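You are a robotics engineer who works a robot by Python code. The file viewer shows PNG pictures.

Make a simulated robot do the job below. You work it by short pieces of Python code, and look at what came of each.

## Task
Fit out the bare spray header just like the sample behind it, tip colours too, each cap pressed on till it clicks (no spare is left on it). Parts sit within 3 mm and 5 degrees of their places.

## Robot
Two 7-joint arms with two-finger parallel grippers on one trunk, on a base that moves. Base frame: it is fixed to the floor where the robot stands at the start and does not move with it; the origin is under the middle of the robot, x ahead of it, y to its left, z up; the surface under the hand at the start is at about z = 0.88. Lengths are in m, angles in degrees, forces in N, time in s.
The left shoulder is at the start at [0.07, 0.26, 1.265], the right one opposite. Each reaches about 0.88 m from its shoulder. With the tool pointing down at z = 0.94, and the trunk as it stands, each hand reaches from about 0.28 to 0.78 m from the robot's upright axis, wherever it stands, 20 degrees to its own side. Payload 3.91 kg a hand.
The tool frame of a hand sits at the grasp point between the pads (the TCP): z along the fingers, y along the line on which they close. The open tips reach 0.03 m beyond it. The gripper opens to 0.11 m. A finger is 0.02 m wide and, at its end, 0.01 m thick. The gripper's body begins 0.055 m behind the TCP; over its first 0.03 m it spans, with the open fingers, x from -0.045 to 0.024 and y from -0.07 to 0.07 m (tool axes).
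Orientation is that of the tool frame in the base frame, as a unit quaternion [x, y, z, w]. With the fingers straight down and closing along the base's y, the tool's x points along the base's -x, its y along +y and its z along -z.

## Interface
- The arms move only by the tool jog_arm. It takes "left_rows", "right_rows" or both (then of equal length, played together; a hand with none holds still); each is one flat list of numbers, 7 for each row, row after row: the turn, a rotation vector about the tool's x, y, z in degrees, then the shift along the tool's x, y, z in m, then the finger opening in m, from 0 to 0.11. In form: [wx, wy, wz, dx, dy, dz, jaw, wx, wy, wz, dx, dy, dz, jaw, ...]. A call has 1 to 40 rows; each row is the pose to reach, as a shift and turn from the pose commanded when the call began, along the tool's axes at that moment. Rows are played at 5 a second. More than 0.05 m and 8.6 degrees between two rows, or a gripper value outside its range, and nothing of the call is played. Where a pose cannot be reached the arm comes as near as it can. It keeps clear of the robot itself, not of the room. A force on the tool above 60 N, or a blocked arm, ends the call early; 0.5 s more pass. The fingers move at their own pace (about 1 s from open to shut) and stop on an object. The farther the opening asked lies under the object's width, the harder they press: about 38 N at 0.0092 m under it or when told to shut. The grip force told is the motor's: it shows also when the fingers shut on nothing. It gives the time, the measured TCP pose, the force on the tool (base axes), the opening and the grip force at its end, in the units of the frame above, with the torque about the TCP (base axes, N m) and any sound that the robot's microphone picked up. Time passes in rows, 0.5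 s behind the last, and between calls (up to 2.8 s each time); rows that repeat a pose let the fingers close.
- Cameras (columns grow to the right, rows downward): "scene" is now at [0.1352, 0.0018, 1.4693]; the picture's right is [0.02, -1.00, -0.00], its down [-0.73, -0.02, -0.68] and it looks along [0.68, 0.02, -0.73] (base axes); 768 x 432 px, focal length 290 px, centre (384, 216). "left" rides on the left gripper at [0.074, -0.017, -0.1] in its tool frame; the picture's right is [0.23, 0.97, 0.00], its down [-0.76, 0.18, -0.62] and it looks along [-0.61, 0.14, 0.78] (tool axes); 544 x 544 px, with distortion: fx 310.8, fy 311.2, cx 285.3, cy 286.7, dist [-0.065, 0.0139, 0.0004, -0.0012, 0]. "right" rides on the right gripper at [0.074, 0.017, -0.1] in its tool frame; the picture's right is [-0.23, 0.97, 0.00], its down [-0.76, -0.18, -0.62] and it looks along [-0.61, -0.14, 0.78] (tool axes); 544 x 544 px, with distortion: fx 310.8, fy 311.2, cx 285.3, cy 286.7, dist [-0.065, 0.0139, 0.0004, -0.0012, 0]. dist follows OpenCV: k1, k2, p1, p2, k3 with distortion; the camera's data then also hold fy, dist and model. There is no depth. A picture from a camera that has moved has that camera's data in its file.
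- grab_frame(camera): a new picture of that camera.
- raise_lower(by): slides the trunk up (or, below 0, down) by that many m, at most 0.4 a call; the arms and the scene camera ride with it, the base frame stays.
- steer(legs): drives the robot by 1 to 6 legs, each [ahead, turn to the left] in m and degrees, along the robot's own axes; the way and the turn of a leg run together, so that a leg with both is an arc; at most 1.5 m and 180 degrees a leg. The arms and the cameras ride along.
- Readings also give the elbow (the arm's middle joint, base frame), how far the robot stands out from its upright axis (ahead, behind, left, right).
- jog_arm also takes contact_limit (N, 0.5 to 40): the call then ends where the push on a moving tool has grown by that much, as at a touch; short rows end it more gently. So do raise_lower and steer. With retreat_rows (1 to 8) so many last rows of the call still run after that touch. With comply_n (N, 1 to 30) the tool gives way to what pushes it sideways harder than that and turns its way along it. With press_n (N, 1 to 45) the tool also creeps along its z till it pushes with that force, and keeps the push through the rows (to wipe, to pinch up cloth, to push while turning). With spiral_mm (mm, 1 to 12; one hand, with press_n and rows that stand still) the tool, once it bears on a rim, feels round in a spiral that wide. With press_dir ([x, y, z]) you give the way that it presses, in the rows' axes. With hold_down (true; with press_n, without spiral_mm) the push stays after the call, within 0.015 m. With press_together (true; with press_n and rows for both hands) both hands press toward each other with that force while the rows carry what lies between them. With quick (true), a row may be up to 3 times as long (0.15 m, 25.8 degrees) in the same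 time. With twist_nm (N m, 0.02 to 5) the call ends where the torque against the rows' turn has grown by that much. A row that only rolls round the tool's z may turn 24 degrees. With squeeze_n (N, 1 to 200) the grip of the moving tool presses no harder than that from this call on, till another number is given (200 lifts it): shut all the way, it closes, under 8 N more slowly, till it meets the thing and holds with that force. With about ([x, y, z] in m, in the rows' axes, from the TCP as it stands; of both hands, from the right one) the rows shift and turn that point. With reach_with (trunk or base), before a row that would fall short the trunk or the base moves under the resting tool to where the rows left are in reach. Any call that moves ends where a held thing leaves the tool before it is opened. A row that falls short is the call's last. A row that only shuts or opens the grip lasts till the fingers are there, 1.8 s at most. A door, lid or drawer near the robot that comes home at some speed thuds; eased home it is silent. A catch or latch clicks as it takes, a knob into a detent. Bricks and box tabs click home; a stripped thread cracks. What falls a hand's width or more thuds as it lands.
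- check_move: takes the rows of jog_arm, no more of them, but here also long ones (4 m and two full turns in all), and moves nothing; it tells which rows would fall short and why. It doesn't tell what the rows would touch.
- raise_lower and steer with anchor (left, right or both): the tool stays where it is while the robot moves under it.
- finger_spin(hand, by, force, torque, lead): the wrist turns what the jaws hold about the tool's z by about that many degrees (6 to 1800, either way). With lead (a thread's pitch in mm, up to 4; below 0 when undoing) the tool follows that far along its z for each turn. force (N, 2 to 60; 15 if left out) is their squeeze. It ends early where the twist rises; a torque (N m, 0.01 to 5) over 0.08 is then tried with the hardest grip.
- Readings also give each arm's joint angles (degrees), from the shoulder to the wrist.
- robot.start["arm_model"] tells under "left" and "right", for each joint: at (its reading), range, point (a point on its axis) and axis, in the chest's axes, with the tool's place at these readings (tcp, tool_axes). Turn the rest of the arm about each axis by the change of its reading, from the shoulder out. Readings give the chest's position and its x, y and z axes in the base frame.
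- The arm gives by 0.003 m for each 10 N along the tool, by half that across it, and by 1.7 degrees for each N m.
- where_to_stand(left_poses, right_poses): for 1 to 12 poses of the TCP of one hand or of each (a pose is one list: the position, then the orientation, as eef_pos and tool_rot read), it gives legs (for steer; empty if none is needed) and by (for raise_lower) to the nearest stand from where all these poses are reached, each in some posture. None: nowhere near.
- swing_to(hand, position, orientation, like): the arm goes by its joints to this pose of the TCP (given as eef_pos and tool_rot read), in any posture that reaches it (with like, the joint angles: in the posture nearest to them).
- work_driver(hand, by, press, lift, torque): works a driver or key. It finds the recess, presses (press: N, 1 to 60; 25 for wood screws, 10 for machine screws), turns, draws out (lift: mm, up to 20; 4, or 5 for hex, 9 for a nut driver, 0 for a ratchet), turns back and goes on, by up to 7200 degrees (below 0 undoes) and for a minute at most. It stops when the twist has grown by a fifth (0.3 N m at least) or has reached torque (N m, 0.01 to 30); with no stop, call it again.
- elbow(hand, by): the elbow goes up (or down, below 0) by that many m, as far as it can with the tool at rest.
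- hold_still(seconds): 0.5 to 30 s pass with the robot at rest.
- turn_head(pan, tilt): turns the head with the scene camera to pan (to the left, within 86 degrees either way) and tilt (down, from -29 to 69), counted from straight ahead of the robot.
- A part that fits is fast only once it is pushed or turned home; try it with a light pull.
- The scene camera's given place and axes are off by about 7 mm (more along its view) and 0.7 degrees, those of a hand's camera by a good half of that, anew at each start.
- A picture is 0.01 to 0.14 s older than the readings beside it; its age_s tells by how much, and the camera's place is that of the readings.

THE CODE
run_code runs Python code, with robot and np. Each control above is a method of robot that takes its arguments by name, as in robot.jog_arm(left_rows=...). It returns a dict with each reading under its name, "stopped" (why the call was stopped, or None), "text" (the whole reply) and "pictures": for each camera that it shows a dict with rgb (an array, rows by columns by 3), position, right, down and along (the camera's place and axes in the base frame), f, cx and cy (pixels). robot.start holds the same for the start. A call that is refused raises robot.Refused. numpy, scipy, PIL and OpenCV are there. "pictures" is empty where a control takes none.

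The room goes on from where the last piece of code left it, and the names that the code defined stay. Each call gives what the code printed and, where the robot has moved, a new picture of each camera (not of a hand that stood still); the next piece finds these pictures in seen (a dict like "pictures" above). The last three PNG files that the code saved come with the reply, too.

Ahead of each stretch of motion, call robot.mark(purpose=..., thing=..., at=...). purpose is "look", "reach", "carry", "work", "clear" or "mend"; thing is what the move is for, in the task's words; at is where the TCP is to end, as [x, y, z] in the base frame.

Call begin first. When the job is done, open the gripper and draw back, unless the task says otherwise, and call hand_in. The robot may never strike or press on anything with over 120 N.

Request:
begin()

```text
The code runs in /workdir/runs/start0.
t: 0.0
left_eef_pos: [0.3783, 0.0858, 1.1546]
left_tool_rot: [-0.001, 1.0, 0.0, 0.001]
left_wrist_force: [1.1, 0.1, 0.1]
left_ft_torque: [-0.01, 0.0, 0.01]
left_gripper_width: 0.1101
left_grasp_force: 0.1
left_joint angles: [127.7, 13.8, -102.6, 127.4, -64.5, 27.0, -154.3]
left_elbow: [0.3695, 0.3205, 1.4884]
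right_eef_pos: [0.4172, -0.3233, 1.255]
right_tool_rot: [0.001, 1.0, -0.001, 0.0]
right_wrist_force: [1.0, -0.3, 0.8]
right_ft_torque: [0.0, 0.01, -0.01]
right_gripper_width: 0.1099
right_grasp_force: 0.1
right_joint angles: [-21.2, 144.0, 39.6, 119.5, -64.6, 43.7, 159.1]
right_elbow: [0.2085, -0.4692, 1.5541]
trunk travel left (down, up): [-0.775, 0.165]
robot x, y, heading: [-0.0011, -0.0035, 0.0]
stands out: [0.469, 0.284, 0.395, 0.547]
chest position: [0.0003, -0.0009, 1.2642]
chest axes: [[1.0, 0.0, -0.0001], [0.0, 1.0, 0.0001], [0.0001, -0.0001, 1.0]]
head pan, tilt: [1.3, 47.2]
at 0 s; pictures: scene, right, left
```

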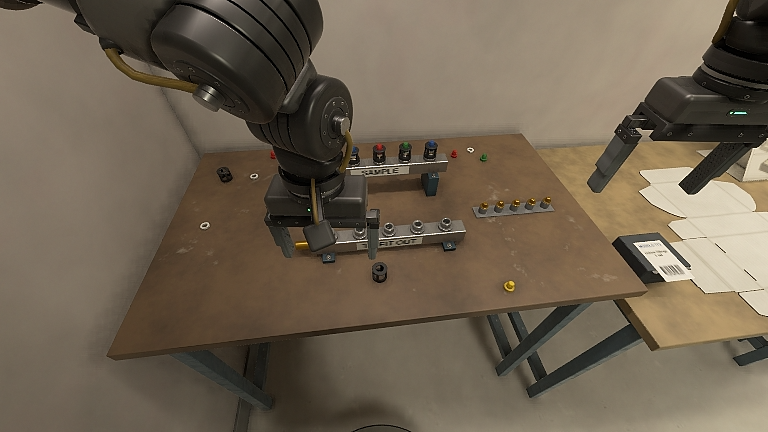

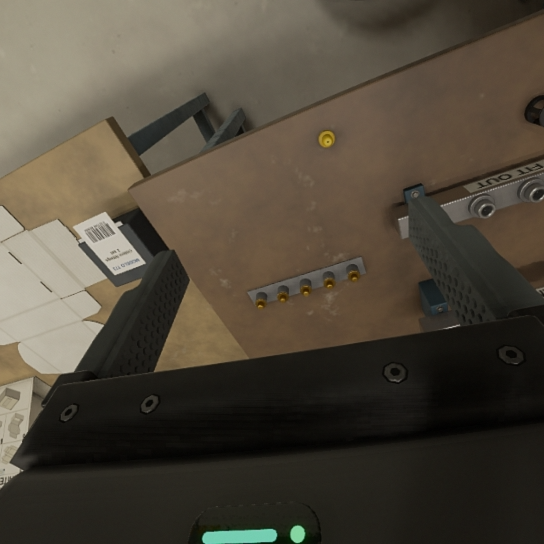

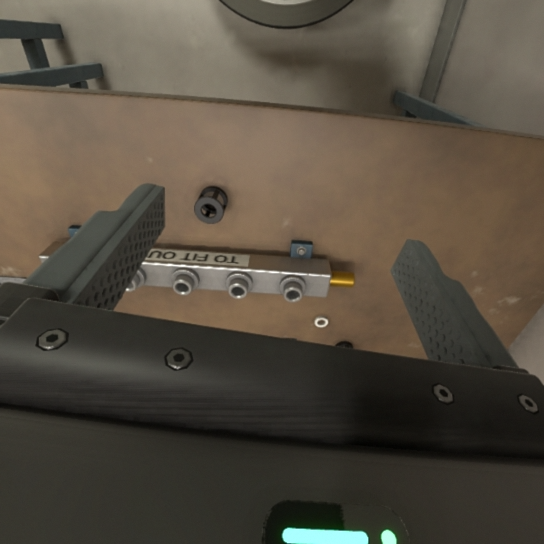

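```python
import cv2, os
from PIL import Image
print(os.getcwd())
print(robot.start.keys())
P=robot.start['pictures']
for k,v in P.items():
    print(k,{a:b for a,b in v.items() if a!='rgb'})
def crop(p,x0,y0,x1,y1,s,name):
    im=Image.fromarray(p['rgb']).crop((x0,y0,x1,y1)).resize((int((x1-x0)*s),int((y1-y0)*s)),Image.BICUBIC)
    im.save(name)
crop(P['scene'],180,120,400,320,5,'a.png')
crop(P['scene'],340,120,580,320,5,'b.png')
print(robot.start['arm_model'])
```

```text
/workdir/runs/start0
dict_keys(['stopped', 'text', 't', 'left_eef_pos', 'left_tool_rot', 'left_wrist_force', 'left_ft_torque', 'left_gripper_width', 'left_grasp_force', 'left_joint angles', 'left_elbow', 'right_eef_pos', 'right_tool_rot', 'right_wrist_force', 'right_ft_torque', 'right_gripper_width', 'right_grasp_force', 'right_joint angles', 'right_elbow', 'trunk travel left (down, up)', 'robot x, y, heading', 'stands out', 'chest position', 'chest axes', 'head pan, tilt', 'pictures', 'arm_model'])
scene {'position': array([0.1352, 0.0018, 1.4693]), 'right': array([ 2.220e-02, -9.998e-01, -1.000e-04]), 'down': array([-0.734 , -0.0162, -0.679 ]), 'along': array([ 0.6788,  0.0151, -0.7341]), 'f': 290.4, 'cx': 384.0, 'cy': 216.0, 'age_s': 0.052}
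right {'position': array([ 0.3438, -0.3041,  1.3572]), 'right': array([2.292e-01, 9.734e-01, 6.000e-04]), 'down': array([ 0.7605, -0.1794,  0.6241]), 'along': array([ 0.6076, -0.1425, -0.7814]), 'f': 310.8, 'cx': 285.3, 'cy': 286.7, 'fy': 311.2, 'dist': array([-0.065 ,  0.0139,  0.0004, -0.0012,  0.    ]), 'model': 'radial', 'age_s': 0.023}
left {'position': array([0.303 , 0.0686, 1.2535]), 'right': array([-2.270e-01,  9.739e-01,  3.000e-04]), 'down': array([0.7622, 0.1775, 0.6225]), 'along': array([ 0.6062,  0.1415, -0.7826]), 'f': 310.8, 'cx': 285.3, 'cy': 286.7, 'fy': 311.2, 'dist': array([-0.065 ,  0.0139,  0.0004, -0.0012,  0.    ]), 'model': 'radial', 'age_s': 0.02}
{'left': {'at': [127.71, 13.81, -102.57, 127.4, -64.45, 26.97, -154.28], 'range': [[-66.0, 170.0], [-23.0, 147.0], [-147.0, 147.0], [2.0, 144.0], [-84.0, 84.0], [-115.0, 115.0], [-172.0, 172.0]], 'point': [[0.0698, 0.1879, 0.0001], [0.0698, 0.2603, 0.0001], [0.157, 0.2874, 0.0675], [0.3703, 0.3213, 0.224], [0.3455, 0.1009, 0.1489], [0.3772, 0.0857, 0.0798], [0.3773, 0.0856, 0.0248]], 'axis': [[0.0, -1.0, 0.0001], [-0.6118, 0.0001, 0.791], [-0.7681, -0.2388, -0.5941], [0.5561, 0.2113, -0.8038], [-0.8031, 0.3859, -0.4541], [0.4331, 0.9014, 0.0001], [-0.0006, 0.0002, 1.0]], 'slides': [False, False, False, False, False, False, False], 'tcp': [0.3773, 0.0856, -0.1102], 'tool_axes': [[-1.0, -0.001, -0.0006], [-0.001, 1.0, -0.0002], [0.0006, -0.0002, -1.0]]}, 'right': {'at': [-21.17, 144.0, 39.56, 119.47, -64.59, 43.71, 159.12], 'range': [[-66.0, 170.0], [-23.0, 147.0], [-147.0, 147.0], [2.0, 144.0], [-84.0, 84.0], [-115.0, 115.0], [-172.0, 172.0]], 'point': [[0.0698, -0.1877, 0.0001], [0.0698, -0.26, 0.0001], [0.103, -0.3267, 0.0858], [0.2068, -0.4665, 0.2878], [0.367, -0.3033, 0.2374], [0.417, -0.3224, 0.1814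], [0.4171, -0.3224, 0.1264]], 'axis': [[0.0, -1.0, 0.0001], [-0.9326, 0.0, 0.361], [0.2921, -0.5878, 0.7545], [-0.4303, 0.6237, 0.6525], [0.6745, -0.2582, 0.6917], [0.3573, 0.934, 0.0003], [0.001, 0.0, -1.0]], 'slides': [False, False, False, False, False, False, False], 'tcp': [0.4172, -0.3224, -0.0086], 'tool_axes': [[-1.0, 0.001, -0.001], [0.001, 1.0, 0.0], [0.001, 0.0, -1.0]]}}
at 0 s; pictures: a.png, b.png
```

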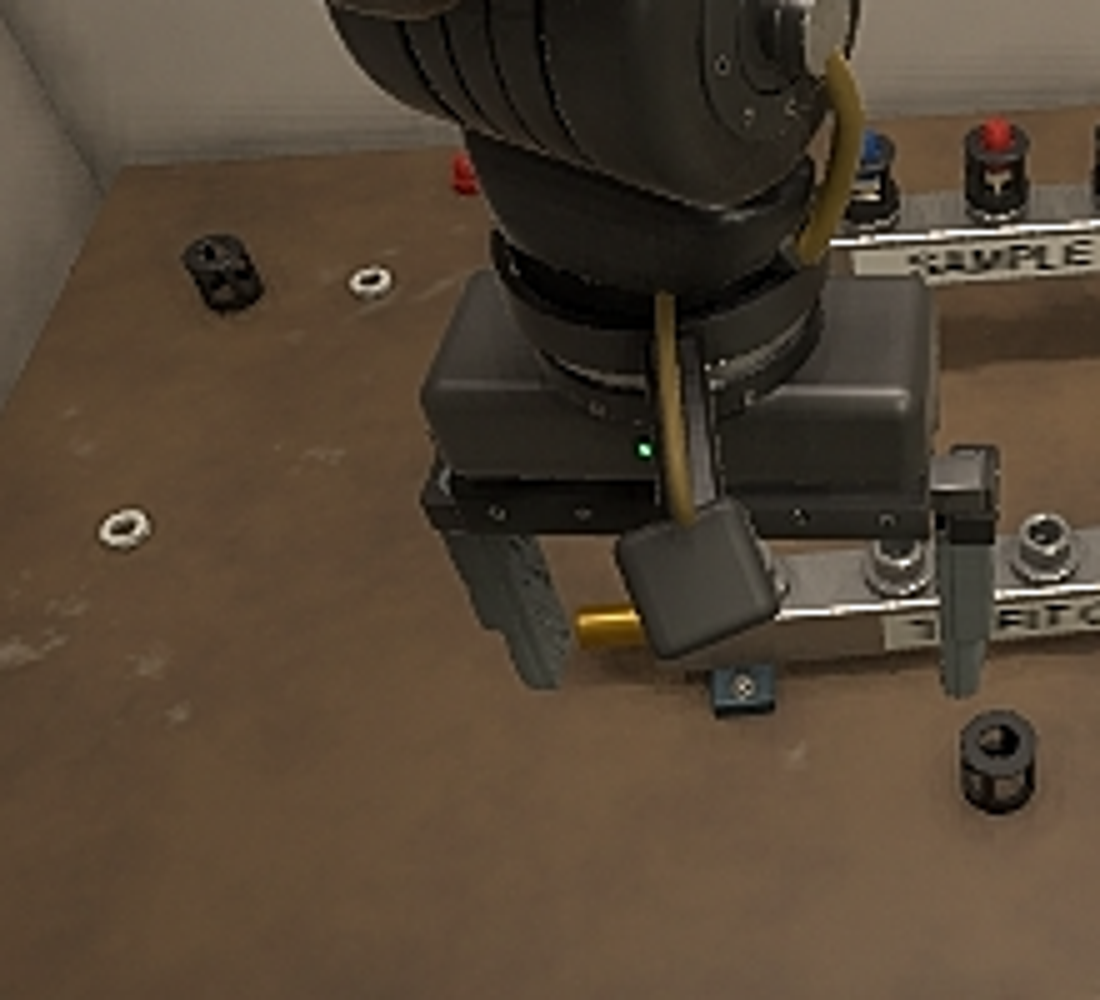

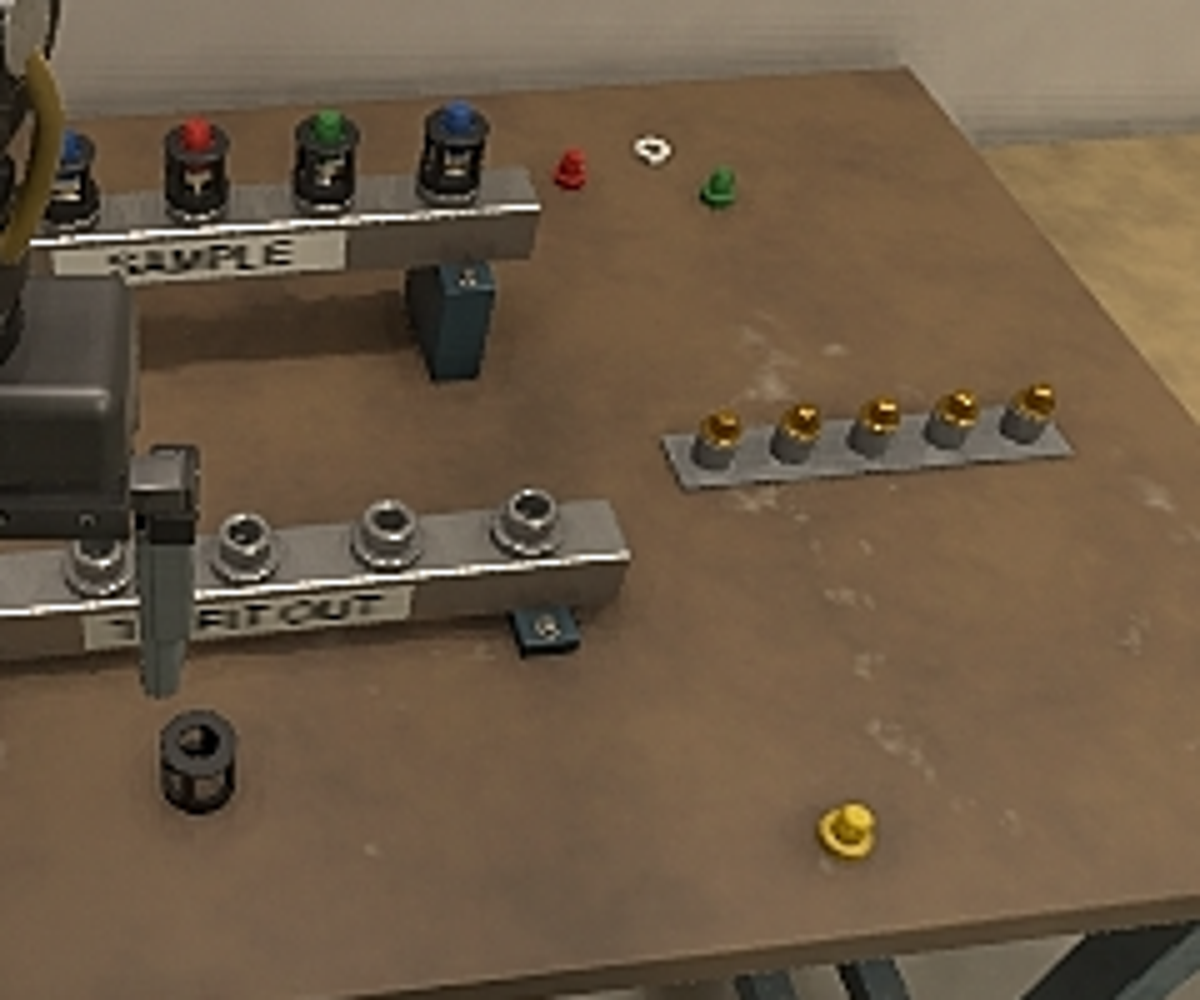

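```python
from scipy.spatial.transform import Rotation as Rot
def ray(p,u,v):
    if 'dist' in p:
        K=np.array([[p['f'],0,p['cx']],[0,p.get('fy',p['f']),p['cy']],[0,0,1]])
        xy=cv2.undistortPointsIter(np.array([[[u,v]]],float),K,np.array(p['dist'],float),None,None,(cv2.TERM_CRITERIA_COUNT|cv2.TERM_CRITERIA_EPS,50,1e-10))[0,0]
    else:
        xy=np.array([(u-p['cx'])/p['f'],(v-p['cy'])/p['f']])
    d=np.array(p['along'])+xy[0]*np.array(p['right'])+xy[1]*np.array(p['down'])
    return np.array(p['position'],float),d/np.linalg.norm(d)
def onz(p,u,v,z):
    o,d=ray(p,u,v); return o+d*(z-o[2])/d[2]
def proj(p,X):
    X=np.atleast_2d(np.array(X,float))-np.array(p['position'])
    x=X@np.array(p['right']); y=X@np.array(p['down']); z=X@np.array(p['along'])
    x=x/z;y=y/z
    if 'dist' in p:
        k1,k2,p1,p2,k3=p['dist']; r2=x*x+y*y; c=1+k1*r2+k2*r2*r2+k3*r2**3
        x,y=x*c+2*p1*x*y+p2*(r2+2*x*x), y*c+p1*(r2+2*y*y)+2*p2*x*y
    return np.stack([p['f']*x+p['cx'],p.get('fy',p['f'])*y+p['cy']],1)
def tri(obs):
    A=np.zeros((3,3));b=np.zeros(3)
    for p,u,v in obs:
        o,d=ray(p,u,v);M=np.eye(3)-np.outer(d,d);A+=M;b+=M@o
    X=np.linalg.solve(A,b)
    return X,[np.round(proj(p,X)[0]-[u,v],1) for p,u,v in obs]
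np.set_printoptions(precision=4,suppress=True,linewidth=150)
S0=P
crop(P['left'],120,170,380,360,4,'a.png')
crop(P['right'],230,110,544,350,4,'b.png')
for n,(u,v) in dict(cap=(379.5,273),yel=(509.5,287),cap2=(225,176),w1=(205,225.5),w2=(254,176),w3=(470.5,150),red=(454,155),gr=(483.5,158.5),red2=(273,156),c1=(108,355),c2=(647,291),c3=(521,133.5),c4=(204,153)).items():
    print(n,onz(P['scene'],u,v,0.88))
print(tri([(P['scene'],509.5,286.5),(P['right'],327,139)]))
print(tri([(P['scene'],379.6,268.3),(P['left'],209,210)]))
print(tri([(P['scene'],328.7,257.3),(P['left'],301.5,251)]))
print(tri([(P['scene'],449.3,245.3),(P['right'],415.5,195)]))
```

```text
cap [0.4983 0.0204 0.88  ]
yel [ 0.4684 -0.2738  0.88  ]
cap2 [0.8416 0.5214 0.88  ]
w1 [0.6348 0.4934 0.88  ]
w2 [0.8436 0.4295 0.88  ]
w3 [ 1.0014 -0.2818  0.88  ]
red [ 0.9704 -0.2199  0.88  ]
gr [ 0.9525 -0.3168  0.88  ]
red2 [0.951  0.3994 0.88  ]
c1 [0.3057 0.5347 0.88  ]
c2 [ 0.4652 -0.5778  0.88  ]
c3 [ 1.1127 -0.4903  0.88  ]
c4 [0.9631 0.6429 0.88  ]
(array([ 0.4626, -0.27  ,  0.8899]), [array([0.5, 0.6]), array([0.7, 0.9])])
(array([0.4569, 0.0205, 0.9575]), [array([-1.2,  2. ]), array([-3.1,  3.4])])
(array([0.4424, 0.1136, 1.0202]), [array([-1.1,  0.4]), array([-2.5,  0.5])])
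(array([ 0.5703, -0.1489,  0.8969]), [array([-0. , -0.1]), array([-0.1, -0.1])])
at 0 s; pictures: a.png, b.png
```

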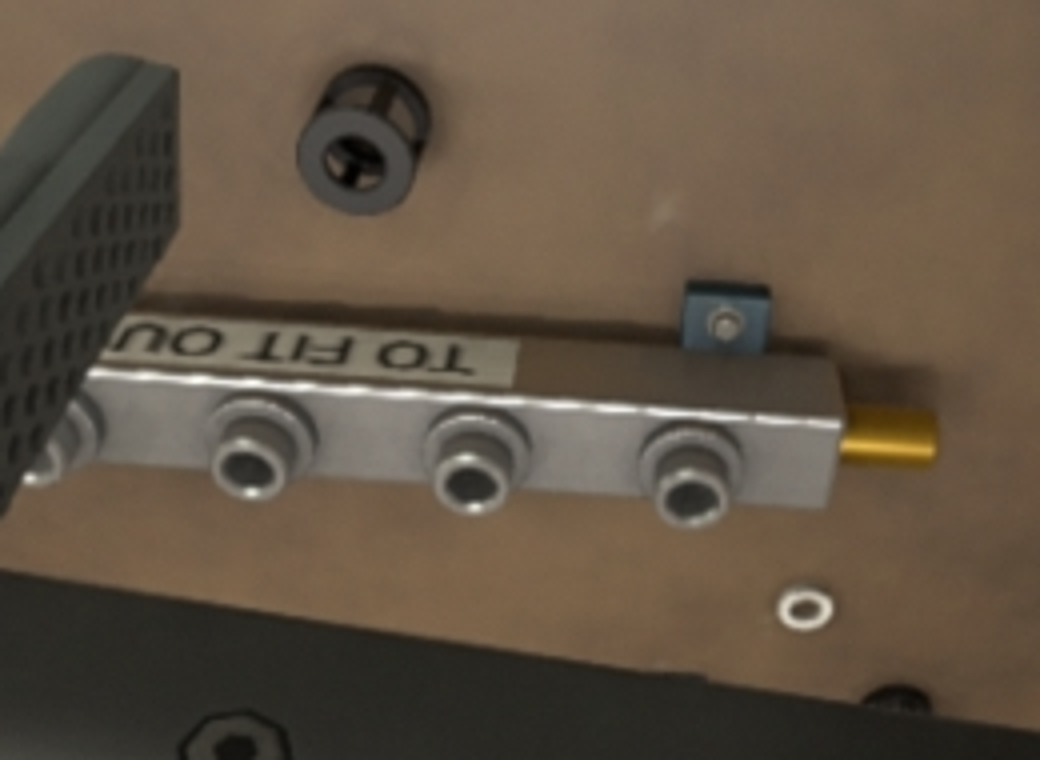

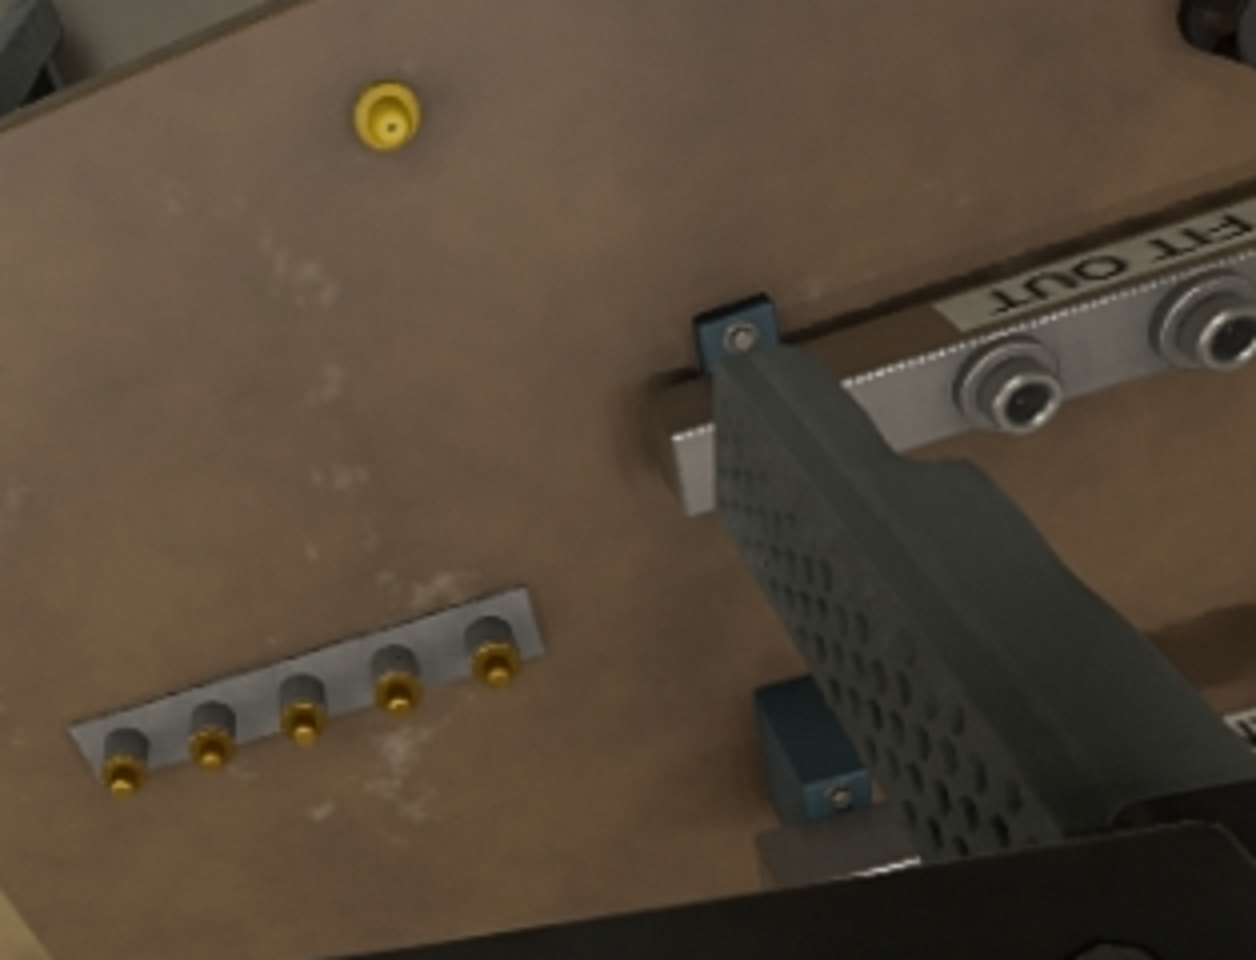

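```python
sc=P['scene']
for uv in [(245,375),(236,430),(380,425)]:
    print(uv,onz(sc,*uv,0.0),onz(sc,*uv,0.3))
print(onz(P['left'],290,28,0.3),onz(P['left'],290,28,0.2),onz(P['left'],433,80,0.0),onz(P['left'],455,0,0.0))
ST=dict(robot.start)
def upd(r):
    global ST
    for k,v in r.items():
        if k not in('pictures',): ST[k]=v
    return r
def pose(h):
    return np.array(ST[h+'_eef_pos'],float),Rot.from_quat(ST[h+'_tool_rot'])
R0=Rot.from_quat([0,1,0,0])
def Rd(yaw=0,pitch=0):
    # yaw about base z; pitch>0 tips the fingers forward
    return Rot.from_euler('z',yaw,degrees=True)*Rot.from_euler('y',-pitch,degrees=True)*R0
from scipy.spatial.transform import Slerp
def path_rows(h,wps,jaw0=None,step=0.04,astep=7.5,n=None,blend=0.03,start=None,ease=True):
    """wps: list of (pos,Rot,jaw); rounded corners, eased ends"""
    p0,r0=start if start is not None else pose(h)
    j0=JAW[h] if jaw0 is None else jaw0
    Ps=[p0]+[np.array(w[0],float) for w in wps]; Rs=[r0]+[w[1] for w in wps]; Js=[j0]+[w[2] for w in wps]
    L=[max(np.linalg.norm(Ps[i+1]-Ps[i]),np.degrees((Rs[i].inv()*Rs[i+1]).magnitude())/astep*step,1e-4) for i in range(len(wps))]
    s=np.r_[0,np.cumsum(L)]
    sl=Slerp(s,Rot.concatenate(Rs))
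    def at(t):
        return np.array([np.interp(t,s,[p[k] for p in Ps]) for k in range(3)])
    N=n or max(1,int(np.ceil(s[-1]/step))+(2 if ease else 0))
    # trapezoid speed profile
    w=np.ones(N)
    if ease and N>=4:
        w[0]=0.5;w[-1]=0.3;w[-2]=0.7
    ts=np.cumsum(w)/w.sum()*s[-1]
    rows=[]
    for t in ts:
        t=min(t,s[-1])
        b=min(blend,t,s[-1]-t)
        p=np.mean([at(t+d) for d in np.linspace(-b,b,9)],0)
        r=sl(t)
        rv=(r0.inv()*r).as_rotvec(degrees=True)
        rows.append(list(rv)+list(r0.inv().apply(p-p0))+[float(np.clip(np.interp(t,s,Js),0,0.11))])
    return np.array(rows)
JAW={'left':0.11,'right':0.11}
def brief(r,hs=('left','right')):
    for h in hs:
        p,q=pose(h)
        e=(q*R0.inv()).as_euler('zyx',degrees=True)
        print(h,p,'ypr',np.round(e,1),'w',ST[h+'_gripper_width'],'gf',ST[h+'_grasp_force'],'F',ST[h+'_wrist_force'],'T',ST[h+'_ft_torque'])
    print('t',r.get('t'),'stopped',r.get('stopped'))
def go(h,wps,kw={},**k):
    rows=path_rows(h,wps,**k)
    r=upd(robot.jog_arm(**{h+'_rows':[float(x) for x in rows.ravel()]},**kw))
    JAW[h]=float(rows[-1,6])
    brief(r,(h,)); return r
rows=path_rows('left',[([0.42,0.40,1.16],Rd(0),0.11)])
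print(rows)
print(robot.check_move(left_rows=[float(x) for x in rows.ravel()])['text'])
```

```text
(245, 375) [0.489  0.6459 0.    ] [0.4168 0.5144 0.3   ]
(236, 430) [0.2859 0.6121 0.    ] [0.2551 0.4875 0.3   ]
(380, 425) [0.3157 0.0225 0.    ] [0.2789 0.0183 0.3   ]
[0.2604 0.0713 0.3   ] [0.2559 0.0716 0.2   ] [0.2668 0.5872 0.    ] [0.0543 0.5504 0.    ]
[[ 0.      0.0067  0.0067 -0.0025  0.0185 -0.0003  0.11  ]
 [ 0.      0.0202  0.0202 -0.0075  0.0554 -0.0009  0.11  ]
 [ 0.      0.0337  0.0337 -0.0125  0.0924 -0.0016  0.11  ]
 [ 0.      0.0472  0.0472 -0.0174  0.1293 -0.0022  0.11  ]
 [ 0.      0.0607  0.0607 -0.0224  0.1663 -0.0028  0.11  ]
 [ 0.      0.0741  0.0741 -0.0274  0.2033 -0.0034  0.11  ]
 [ 0.      0.0876  0.0876 -0.0324  0.2402 -0.0041  0.11  ]
 [ 0.      0.1011  0.1011 -0.0374  0.2772 -0.0047  0.11  ]
 [ 0.      0.1105  0.1105 -0.0408  0.303  -0.0051  0.11  ]
 [ 0.      0.1146  0.1146 -0.0423  0.3141 -0.0053  0.11  ]]
left hand would fall short: row 5, 6, 7, 8, 9, 10 (row 5: joint 5, 7 at its end (1 is at the shoulder); short by 0.03 m and 0.0 degrees; another posture of the arm reaches the last pose; with reach_with the robot looks for a place from which the rows are in reach)
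at 0 s; pictures: scene
```

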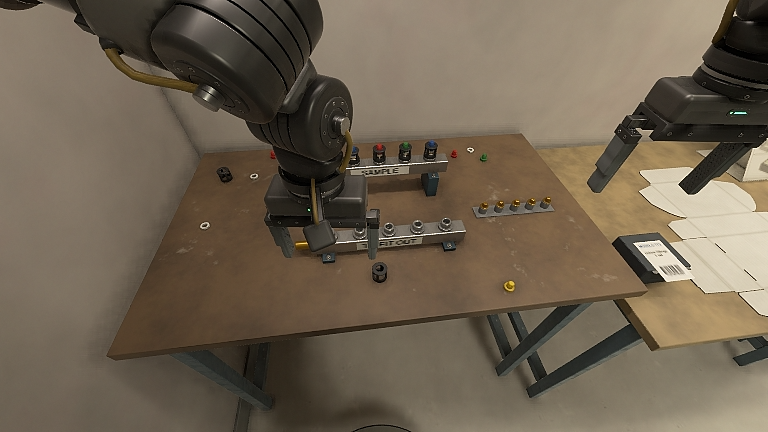

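```python
AM=robot.start['arm_model']
def fk(h,q,pts=False):
    m=AM[h]; R=np.eye(3); t=np.zeros(3); out=[];ax=[]
    for i in range(7):
        a=np.array(m['axis'][i]);a=a/np.linalg.norm(a);p=np.array(m['point'][i])
        out.append(R@p+t);ax.append(R@a)
        Ri=cv2.Rodrigues(a*np.radians(q[i]-m['at'][i]))[0]
        t=R@(p-Ri@p)+t; R=R@Ri
    p=R@np.array(m['tcp'])+t; Rt=R@np.array(m['tool_axes']).T
    return (p,Rt,np.array(out),np.array(ax)) if pts else (p,Rt)
from scipy.optimize import least_squares
def ik(h,p,R,q0,w=1e-3):
    rg=np.array(AM[h]['range']);Rm=R.as_matrix()
    def f(q):
        pp,RR=fk(h,q)
        return np.r_[(pp-p)*10,cv2.Rodrigues(Rm.T@RR)[0].ravel(),w*np.radians(q-q0)]
    s=least_squares(f,np.clip(q0,rg[:,0]+1.01,rg[:,1]-1.01),bounds=(rg[:,0]+1,rg[:,1]-1),max_nfev=60)
    return s.x,np.linalg.norm(s.fun[:6])
chest=np.array(ST['chest position'])
rng=np.random.default_rng(0)
def sols(h,p,R,n=25,chest=chest):
    rg=np.array(AM[h]['range']);out=[]
    for i in range(n):
        q,e=ik(h,np.array(p)-chest,R,rng.uniform(rg[:,0],rg[:,1]))
        if e<5e-3:
            out.append((q,fk(h,q,True)[2][3]+chest))
    out.sort(key=lambda a:a[1][2])
    return out
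for tgt,R in [([0.42,0.40,1.16],Rd(0)),([0.60,0.1,0.97],Rd(0)),([0.6,0.1,0.97],Rd(180)),([0.63,0.49,0.91],Rd(0))]:
    print(tgt)
    for q,e in sols('left',tgt,R): print('  ',np.round(q),e)
```

```text
[0.42, 0.4, 1.16]
   [ 140.   55. -126.  121.  -83.   26.  148.] [0.2358 0.557  1.4321]
   [ 140.   55. -127.  121.  -82.   26.  148.] [0.2353 0.5564 1.4336]
   [ 141.   55. -129.  121.  -81.   26.  148.] [0.2338 0.5548 1.4378]
   [ 145.   53. -135.  121.  -77.   27.  149.] [0.2291 0.5487 1.4519]
   [-31. 130.  38. 121. -71.  28. 149.] [0.2236 0.539  1.4702]
   [131. -18. 111. 122.  63.  29. 166.] [0.3572 0.1721 1.4968]
   [-26. 134.  28. 122. -62.  29. 150.] [0.2166 0.5195 1.4989]
   [134. -16. 116. 122.  57.  29. 165.] [0.3457 0.1799 1.513 ]
   [-23. 141.  17. 122. -51.  30. 151.] [0.2122 0.4926 1.5281]
   [-21. 146.  10. 123. -42.  31. 153.] [0.2115 0.4669 1.549 ]
   [147.  -7. 138. 123.  31.  31. 162.] [0.2939 0.2343 1.5699]
[0.6, 0.1, 0.97]
   [ 91.   7. -98.  66. -83.   4. 149.] [0.4493 0.2782 1.2636]
   [ 91.   7. -98.  66. -83.   4. 149.] [0.4493 0.2782 1.2639]
   [ 91.   7. -98.  66. -83.   4. 149.] [0.4493 0.2782 1.2641]
   [ 91.   7. -98.  66. -83.   4. 149.] [0.4493 0.2782 1.2643]
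   [ 91.   7. -98.  67. -83.   4. 149.] [0.4493 0.2782 1.2647]
   [ 91.   7. -98.  67. -83.   4. 149.] [0.4493 0.2782 1.2649]
   [  92.    7. -101.   67.  -81.    6.  150.] [0.4493 0.2777 1.2704]
   [  94.    7. -105.   69.  -78.    9.  152.] [0.449  0.2764 1.281 ]
[0.6, 0.1, 0.97]
   [ 91.   7. -98.  66. -83.   4. -31.] [0.4493 0.2784 1.264 ]
   [ 91.   7. -98.  67. -83.   4. -31.] [0.4493 0.2784 1.2644]
   [ 91.   7. -99.  67. -82.   4. -31.] [0.4493 0.2783 1.2656]
   [ 91.   7. -99.  67. -82.   5. -30.] [0.4493 0.2782 1.2669]
   [  92.    7. -101.   67.  -81.    6.  -30.] [0.4493 0.2778 1.271 ]
   [  92.    7. -102.   68.  -80.    6.  -30.] [0.4493 0.2777 1.2722]
   [  94.    7. -106.   69.  -77.    9.  -28.] [0.449  0.2762 1.2828]
   [  95.    7. -108.   69.  -75.   11.  -27.] [0.4487 0.2753 1.2878]
   [ 104.    3. -128.   75.  -57.   23.  -16.] [0.4427 0.2565 1.3373]
[0.63, 0.49, 0.91]
   [  46.   17.    9.   59.   16. -108.  -34.] [0.35   0.3766 1.0361]
   [  47.   16.   24.   58.  -24. -108.   -5.] [0.3535 0.3737 1.039 ]
   [  48.   18.    2.   55.   36. -108.  -50.] [0.3569 0.379  1.0462]
   [  49.   16.   28.   55.  -39. -108.    8.] [0.3592 0.3775 1.0484]
   [  56.   17.   -6.   38.   70. -105.  -81.] [0.3895 0.3677 1.0899]
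   [ 69.  30. -17.  16. -83. -64.  59.] [0.3907 0.4421 1.1749]
   [  81.   15.   90.   18.   83.   -5. -122.] [0.4243 0.3847 1.2094]
   [ 81.  30. -87.  21. -82.  -1.  80.] [0.4082 0.4236 1.2107]
   [ 81.  30. -88.  21. -82.  -1.  81.] [0.4079 0.4243 1.211 ]
   [  81.   21.   91.    3.   82.   -2. -114.] [0.4089 0.4223 1.2113]
   [ 81.  31. -90.  23. -81.   1.  82.] [0.4073 0.4259 1.2119]
   [  84.   32. -103.   31.  -77.   11.   91.] [0.4035 0.4361 1.2217]
   [  85.   33. -108.   34.  -75.   15.   94.] [0.4025 0.439  1.2265]
at 0 s; pictures: none, as the robot has not moved
```

```python
def follow(h,rows,q0=None,ch=None):
    p0,r0=pose(h); q=np.array(ST[h+'_joint angles'] if q0 is None else q0,float)
    ch=np.array(ST['chest position']); CA=Rot.from_matrix(np.array(ST['chest axes']).T)
    for r in rows:
        p=p0+r0.apply(r[3:6]);R=r0*Rot.from_rotvec(r[:3],degrees=True)
        q,e=ik(h,CA.inv().apply(p-ch),CA.inv()*R,q,w=0.02)
        print(np.round(q),round(e,4),CA.apply(fk(h,q,True)[2][3])+ch)
for tgt,R in [([0.46,0.30,1.07],Rd(180)),([0.50,0.34,1.05],Rd(180))]:
    print(tgt)
    for q,e in sols('left',tgt,R,15): print('  ',np.round(q),e)
rows=path_rows('left',[([0.42,0.19,1.12],Rd(90),0.11),([0.48,0.32,1.07],Rd(180),0.11)])
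follow('left',rows[::3])
print(robot.check_move(left_rows=[float(x) for x in rows.ravel()])['text'])
Rz=Rot.from_euler('z',0)
for pts in [[(0.95,-0.317),(1.0,-0.282),(0.6,-0.1)]]:
    r=robot.where_to_stand(right_poses=[[x,y,0.91]+list(Rd(120).as_quat()) for x,y in pts],left_poses=[[x,y,0.91]+list(Rd(240).as_quat()) for x,y in [(0.95,0.4),(0.84,0.52),(0.6,0.1)]])
    print(r['text'])
```

```text
[0.46, 0.3, 1.07]
   [ 110.   45. -105.  120.  -83.   12.  -17.] [0.3437 0.5059 1.3568]
   [-49. 145.  40. 121. -54.  17. -13.] [0.3278 0.4606 1.4573]
   [-49. 145.  39. 121. -53.  17. -13.] [0.3276 0.4596 1.4587]
   [131. -22. 140. 121.  45.  17.   0.] [0.3567 0.1363 1.4808]
   [131. -22. 140. 121.  45.  17.   0.] [0.3566 0.1364 1.481 ]
[0.5, 0.34, 1.05]
   [ 107.   47. -106.  107.  -83.   10.  -30.] [0.3414 0.5143 1.3388]
   [ 107.   47. -107.  107.  -83.   10.  -30.] [0.3414 0.5142 1.3395]
   [117. -22. 122. 110.  61.  16.   5.] [0.4002 0.144  1.4122]
   [127. -13. 142. 111.  40.  20.  -0.] [0.3826 0.1903 1.4685]
[ 128.   15. -103.  128.  -65.   27. -151.] 0.0 [0.3704 0.3256 1.487 ]
[ 127.   18. -105.  128.  -66.   25. -133.] 0.0002 [0.371  0.3497 1.4776]
[ 126.   22. -107.  129.  -67.   24. -115.] 0.0002 [0.3697 0.3734 1.4677]
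[ 125.   26. -109.  129.  -68.   22.  -98.] 0.0002 [0.3668 0.3965 1.4575]
[ 124.   29. -111.  128.  -69.   21.  -81.] 0.0002 [0.3625 0.4192 1.4463]
[ 122.   33. -113.  126.  -71.   19.  -66.] 0.0001 [0.3565 0.444  1.4318]
[ 121.   37. -115.  123.  -72.   17.  -51.] 0.0001 [0.3494 0.4664 1.417 ]
[ 120.   41. -117.  119.  -73.   16.  -37.] 0.0001 [0.3418 0.4858 1.4023]
[ 118.   44. -118.  115.  -74.   15.  -24.] 0.0001 [0.3353 0.5005 1.3895]
every row is in reach
legs: [[0.375, 0.0]]
by: 0.1
at 0 s; pictures: scene
```

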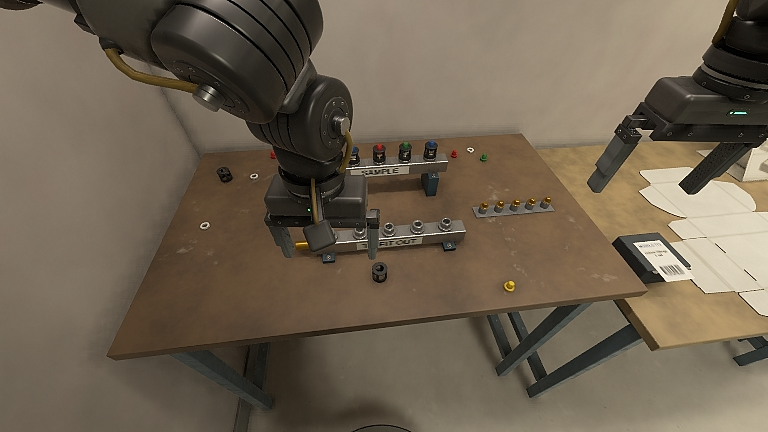

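```python
robot.mark(purpose='look',thing='sample header and loose parts',at=[0.47,0.30,1.08])
r=go('left',[([0.47,0.30,1.08],Rd(170),0.06)],astep=8.3)
print(r['text'])
S1=r['pictures']
crop(S1['scene'],190,110,390,310,5,'a.png')
crop(S1['scene'],340,110,580,310,5,'b.png')
```

```text
left [0.47   0.2989 1.0789] ypr [170.2   0.1  -0.2] w 0.06 gf 0.2 F [1.3, -0.3, 0.1] T [-0.03, -0.01, 0.03]
t 5.2 stopped None
t: 5.2
left_eef_pos: [0.47, 0.2989, 1.0789]
left_tool_rot: [0.996, -0.085, -0.001, 0.002]
left_wrist_force: [1.3, -0.3, 0.1]
left_ft_torque: [-0.03, -0.01, 0.03]
left_gripper_width: 0.06
left_grasp_force: 0.2
left_joint angles: [121.0, 41.1, -120.7, 117.7, -71.1, 16.2, -26.7]
left_elbow: [0.3384, 0.4894, 1.4095]
right_eef_pos: [0.4173, -0.3231, 1.2549]
right_tool_rot: [0.001, 1.0, -0.001, 0.0]
right_wrist_force: [0.0, 0.0, -0.6]
right_ft_torque: [-0.01, 0.02, 0.02]
right_gripper_width: 0.1099
right_grasp_force: 0.0
right_joint angles: [-21.3, 144.0, 39.5, 119.5, -64.5, 43.6, 159.2]
right_elbow: [0.2085, -0.4692, 1.5541]
left joints allow a turn about the tool's z of: [140.0, -200.0]
trunk travel left (down, up): [-0.775, 0.165]
robot x, y, heading: [-0.0011, -0.0035, 0.0]
stands out: [0.572, 0.284, 0.567, 0.547]
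chest position: [0.0005, 0.0001, 1.2653]
chest axes: [[1.0, 0.0, -0.0001], [0.0, 1.0, -0.0001], [0.0001, 0.0001, 1.0]]
head pan, tilt: [1.3, 47.2]
Traceback (most recent call last):
  File "code6", line 6, in <module>
    crop(S1['scene'],190,110,390,310,5,'a.png')
         ~~^^^^^^^^^
KeyError: 'scene'
at 5 s; pictures: scene, left
```

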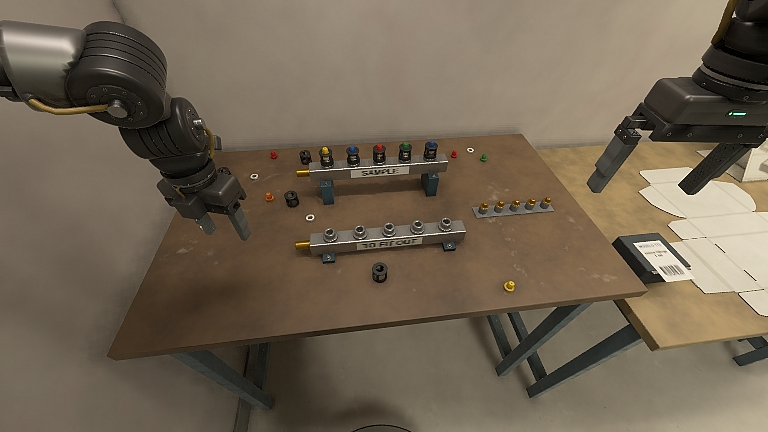

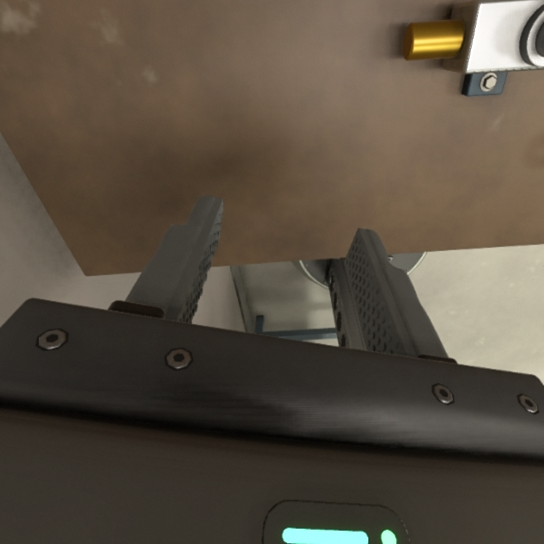

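```python
S1=dict(seen)
crop(S1['scene'],230,125,410,265,6,'a.png')
crop(S1['scene'],380,125,560,265,6,'b.png')
g=robot.grab_frame(camera='scene'); print(g.keys(), g['pictures'].keys())
```

```text
dict_keys(['stopped', 'text', 'taken', 'pictures']) dict_keys(['scene'])
at 5 s; pictures: a.png, b.png
```

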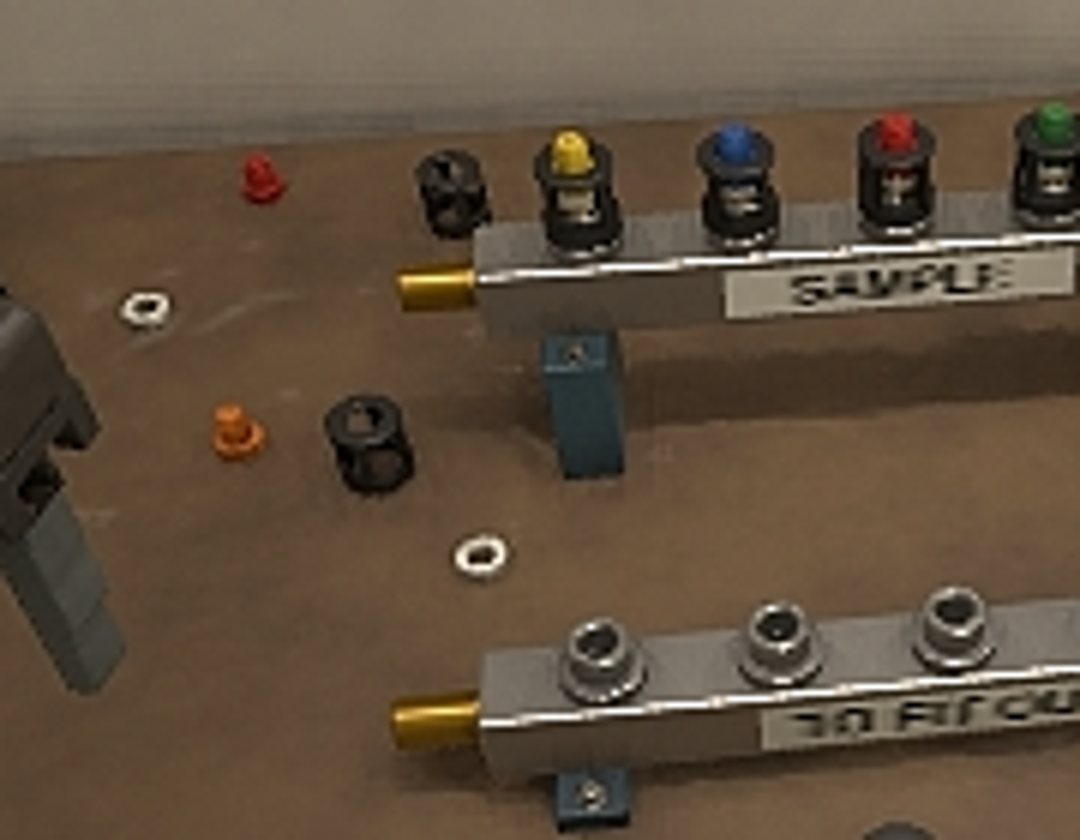

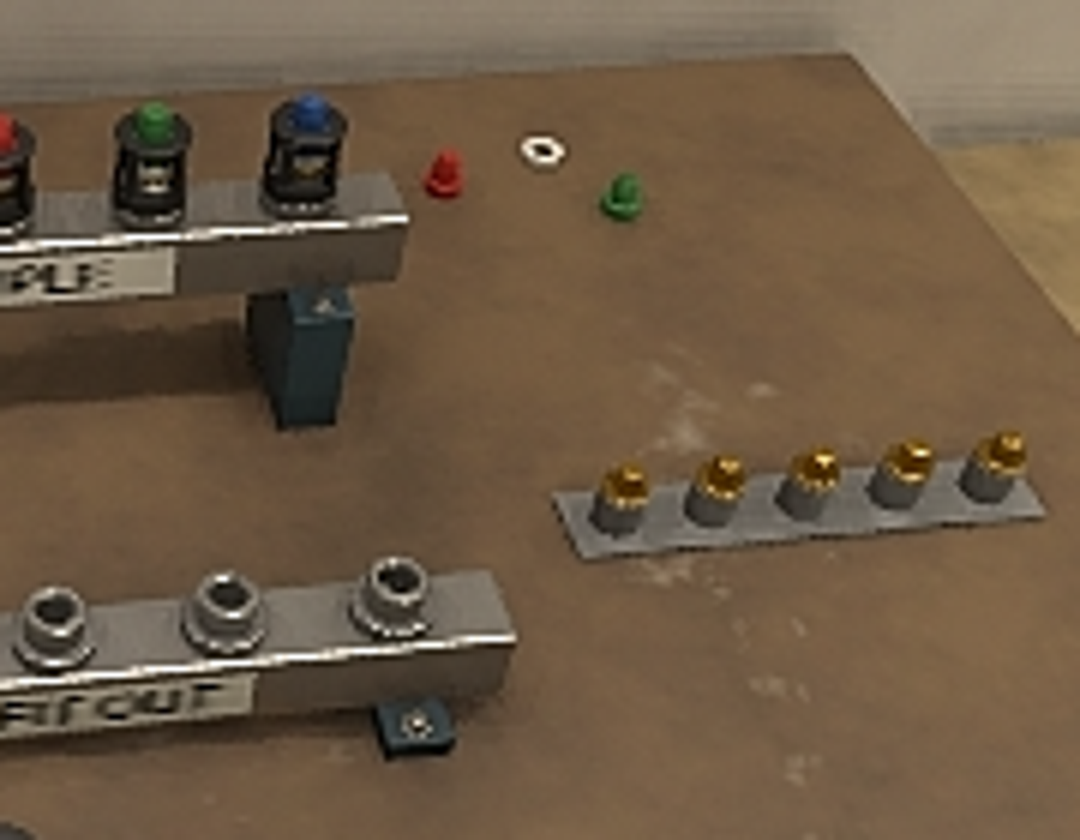

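```python
robot.mark(purpose='look',thing='table edge and header')
r=upd(robot.turn_head(pan=0,tilt=67))
print(r['text'])
```

```text
t: 6.5
left_eef_pos: [0.4701, 0.2989, 1.0787]
left_tool_rot: [0.996, -0.086, -0.002, 0.002]
left_wrist_force: [-0.2, -0.7, 0.7]
left_ft_torque: [-0.01, -0.01, 0.01]
left_gripper_width: 0.06
left_grasp_force: 0.1
left_joint angles: [120.9, 41.1, -120.7, 117.7, -71.1, 16.2, -26.8]
left_elbow: [0.3384, 0.4894, 1.4095]
right_eef_pos: [0.4174, -0.3232, 1.2549]
right_tool_rot: [0.001, 1.0, -0.001, 0.0]
right_wrist_force: [-0.3, 1.0, -0.7]
right_ft_torque: [0.01, 0.01, 0.01]
right_gripper_width: 0.1099
right_grasp_force: 0.1
right_joint angles: [-21.3, 144.0, 39.5, 119.5, -64.5, 43.6, 159.2]
right_elbow: [0.2085, -0.4692, 1.5541]
trunk travel left (down, up): [-0.775, 0.165]
robot x, y, heading: [-0.0011, -0.0035, 0.0]
stands out: [0.572, 0.284, 0.567, 0.547]
chest position: [0.0006, -0.0001, 1.2653]
chest axes: [[1.0, 0.0, -0.0002], [0.0, 1.0, 0.0], [0.0002, 0.0, 1.0]]
head pan, tilt: [-0.1, 66.9]
at 6 s; pictures: scene
```

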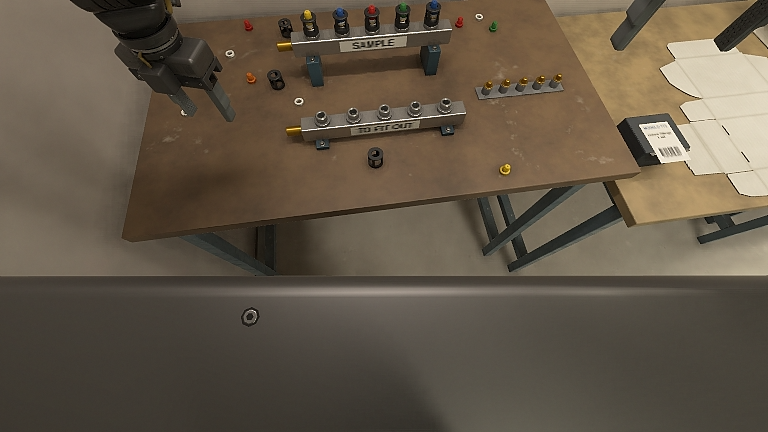

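```python
S2=dict(seen)
print({a:b for a,b in S2['scene'].items() if a!='rgb'})
L=S1['left']
im=Image.fromarray(L['rgb']).crop((220,200,480,380)).resize((1040,720),Image.BICUBIC)
a=np.array(im).astype(float); a=(255*(a/255)**0.6).astype(np.uint8)
for z in [0.0,0.2,0.4,0.6,0.8,0.88,1.0]:
    for rad in [0.0,0.1]:
        pts=[[rad*np.cos(t),rad*np.sin(t),z] for t in np.linspace(0,6.28,24)]
        for u,v in proj(L,pts):
            cv2.circle(a,(int((u-220+.5)*4),int((v-200+.5)*4)),2,(255,0,0) if rad==0 else (0,255,0),-1)
Image.fromarray(a).save('a.png')
```

```text
{'position': array([ 0.1117, -0.    ,  1.4445]), 'right': array([-0.0011, -1.    ,  0.    ]), 'down': array([-0.9201,  0.001 , -0.3918]), 'along': array([ 0.3918, -0.0005, -0.9201]), 'f': 290.4, 'cx': 384.0, 'cy': 216.0, 'age_s': 0.025}
at 6 s; pictures: a.png
```

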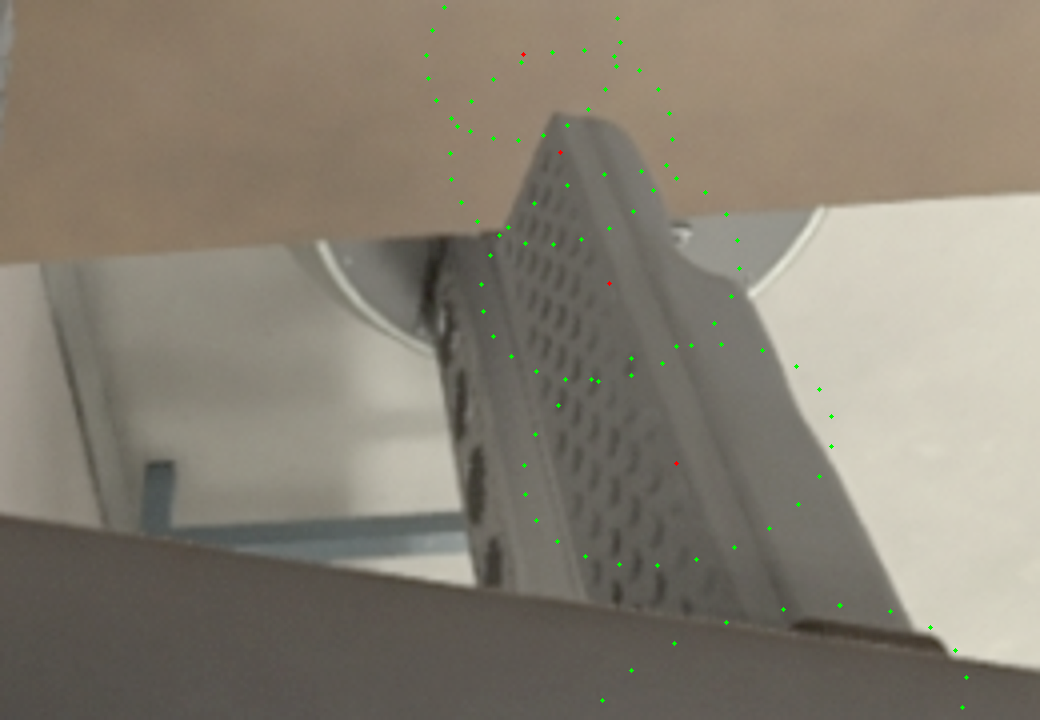

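```python
robot.mark(purpose='reach',thing='strainers and bare header')
r=upd(robot.steer(legs=[[0.12,0]]))
print(r['text'])
def pic(c): return robot.grab_frame(camera=c)['pictures'][c]
S3={'scene':pic('scene'),'right':pic('right'),'left':pic('left')}
crop(S3['scene'],190,10,400,200,5,'a.png')
crop(S3['scene'],380,10,610,200,5,'b.png')
```

```text
t: 7.9
left_eef_pos: [0.5861, 0.2996, 1.0817]
left_tool_rot: [0.996, -0.086, -0.001, 0.002]
left_wrist_force: [0.0, 0.8, 0.2]
left_ft_torque: [0.0, -0.04, 0.02]
left_gripper_width: 0.06
left_grasp_force: 0.1
left_joint angles: [120.9, 41.1, -120.7, 117.7, -71.1, 16.2, -26.8]
left_elbow: [0.4573, 0.4874, 1.407]
right_eef_pos: [0.5335, -0.3226, 1.2578]
right_tool_rot: [0.001, 1.0, 0.0, 0.001]
right_wrist_force: [0.0, -1.4, 1.1]
right_ft_torque: [0.0, -0.02, -0.02]
right_gripper_width: 0.1099
right_grasp_force: 0.0
right_joint angles: [-21.2, 144.0, 39.5, 119.5, -64.6, 43.6, 159.2]
right_elbow: [0.3248, -0.4678, 1.5536]
trunk travel left (down, up): [-0.776, 0.164]
robot x, y, heading: [0.1194, 0.0038, 0.1]
stands out: [0.569, 0.284, 0.567, 0.547]
chest position: [0.1166, -0.0003, 1.2657]
chest axes: [[1.0, 0.0, 0.0029], [0.0, 1.0, 0.0], [-0.0029, 0.0, 1.0]]
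head pan, tilt: [-0.1, 66.9]
at 8 s; pictures: scene, right, left, a.png, b.png
```

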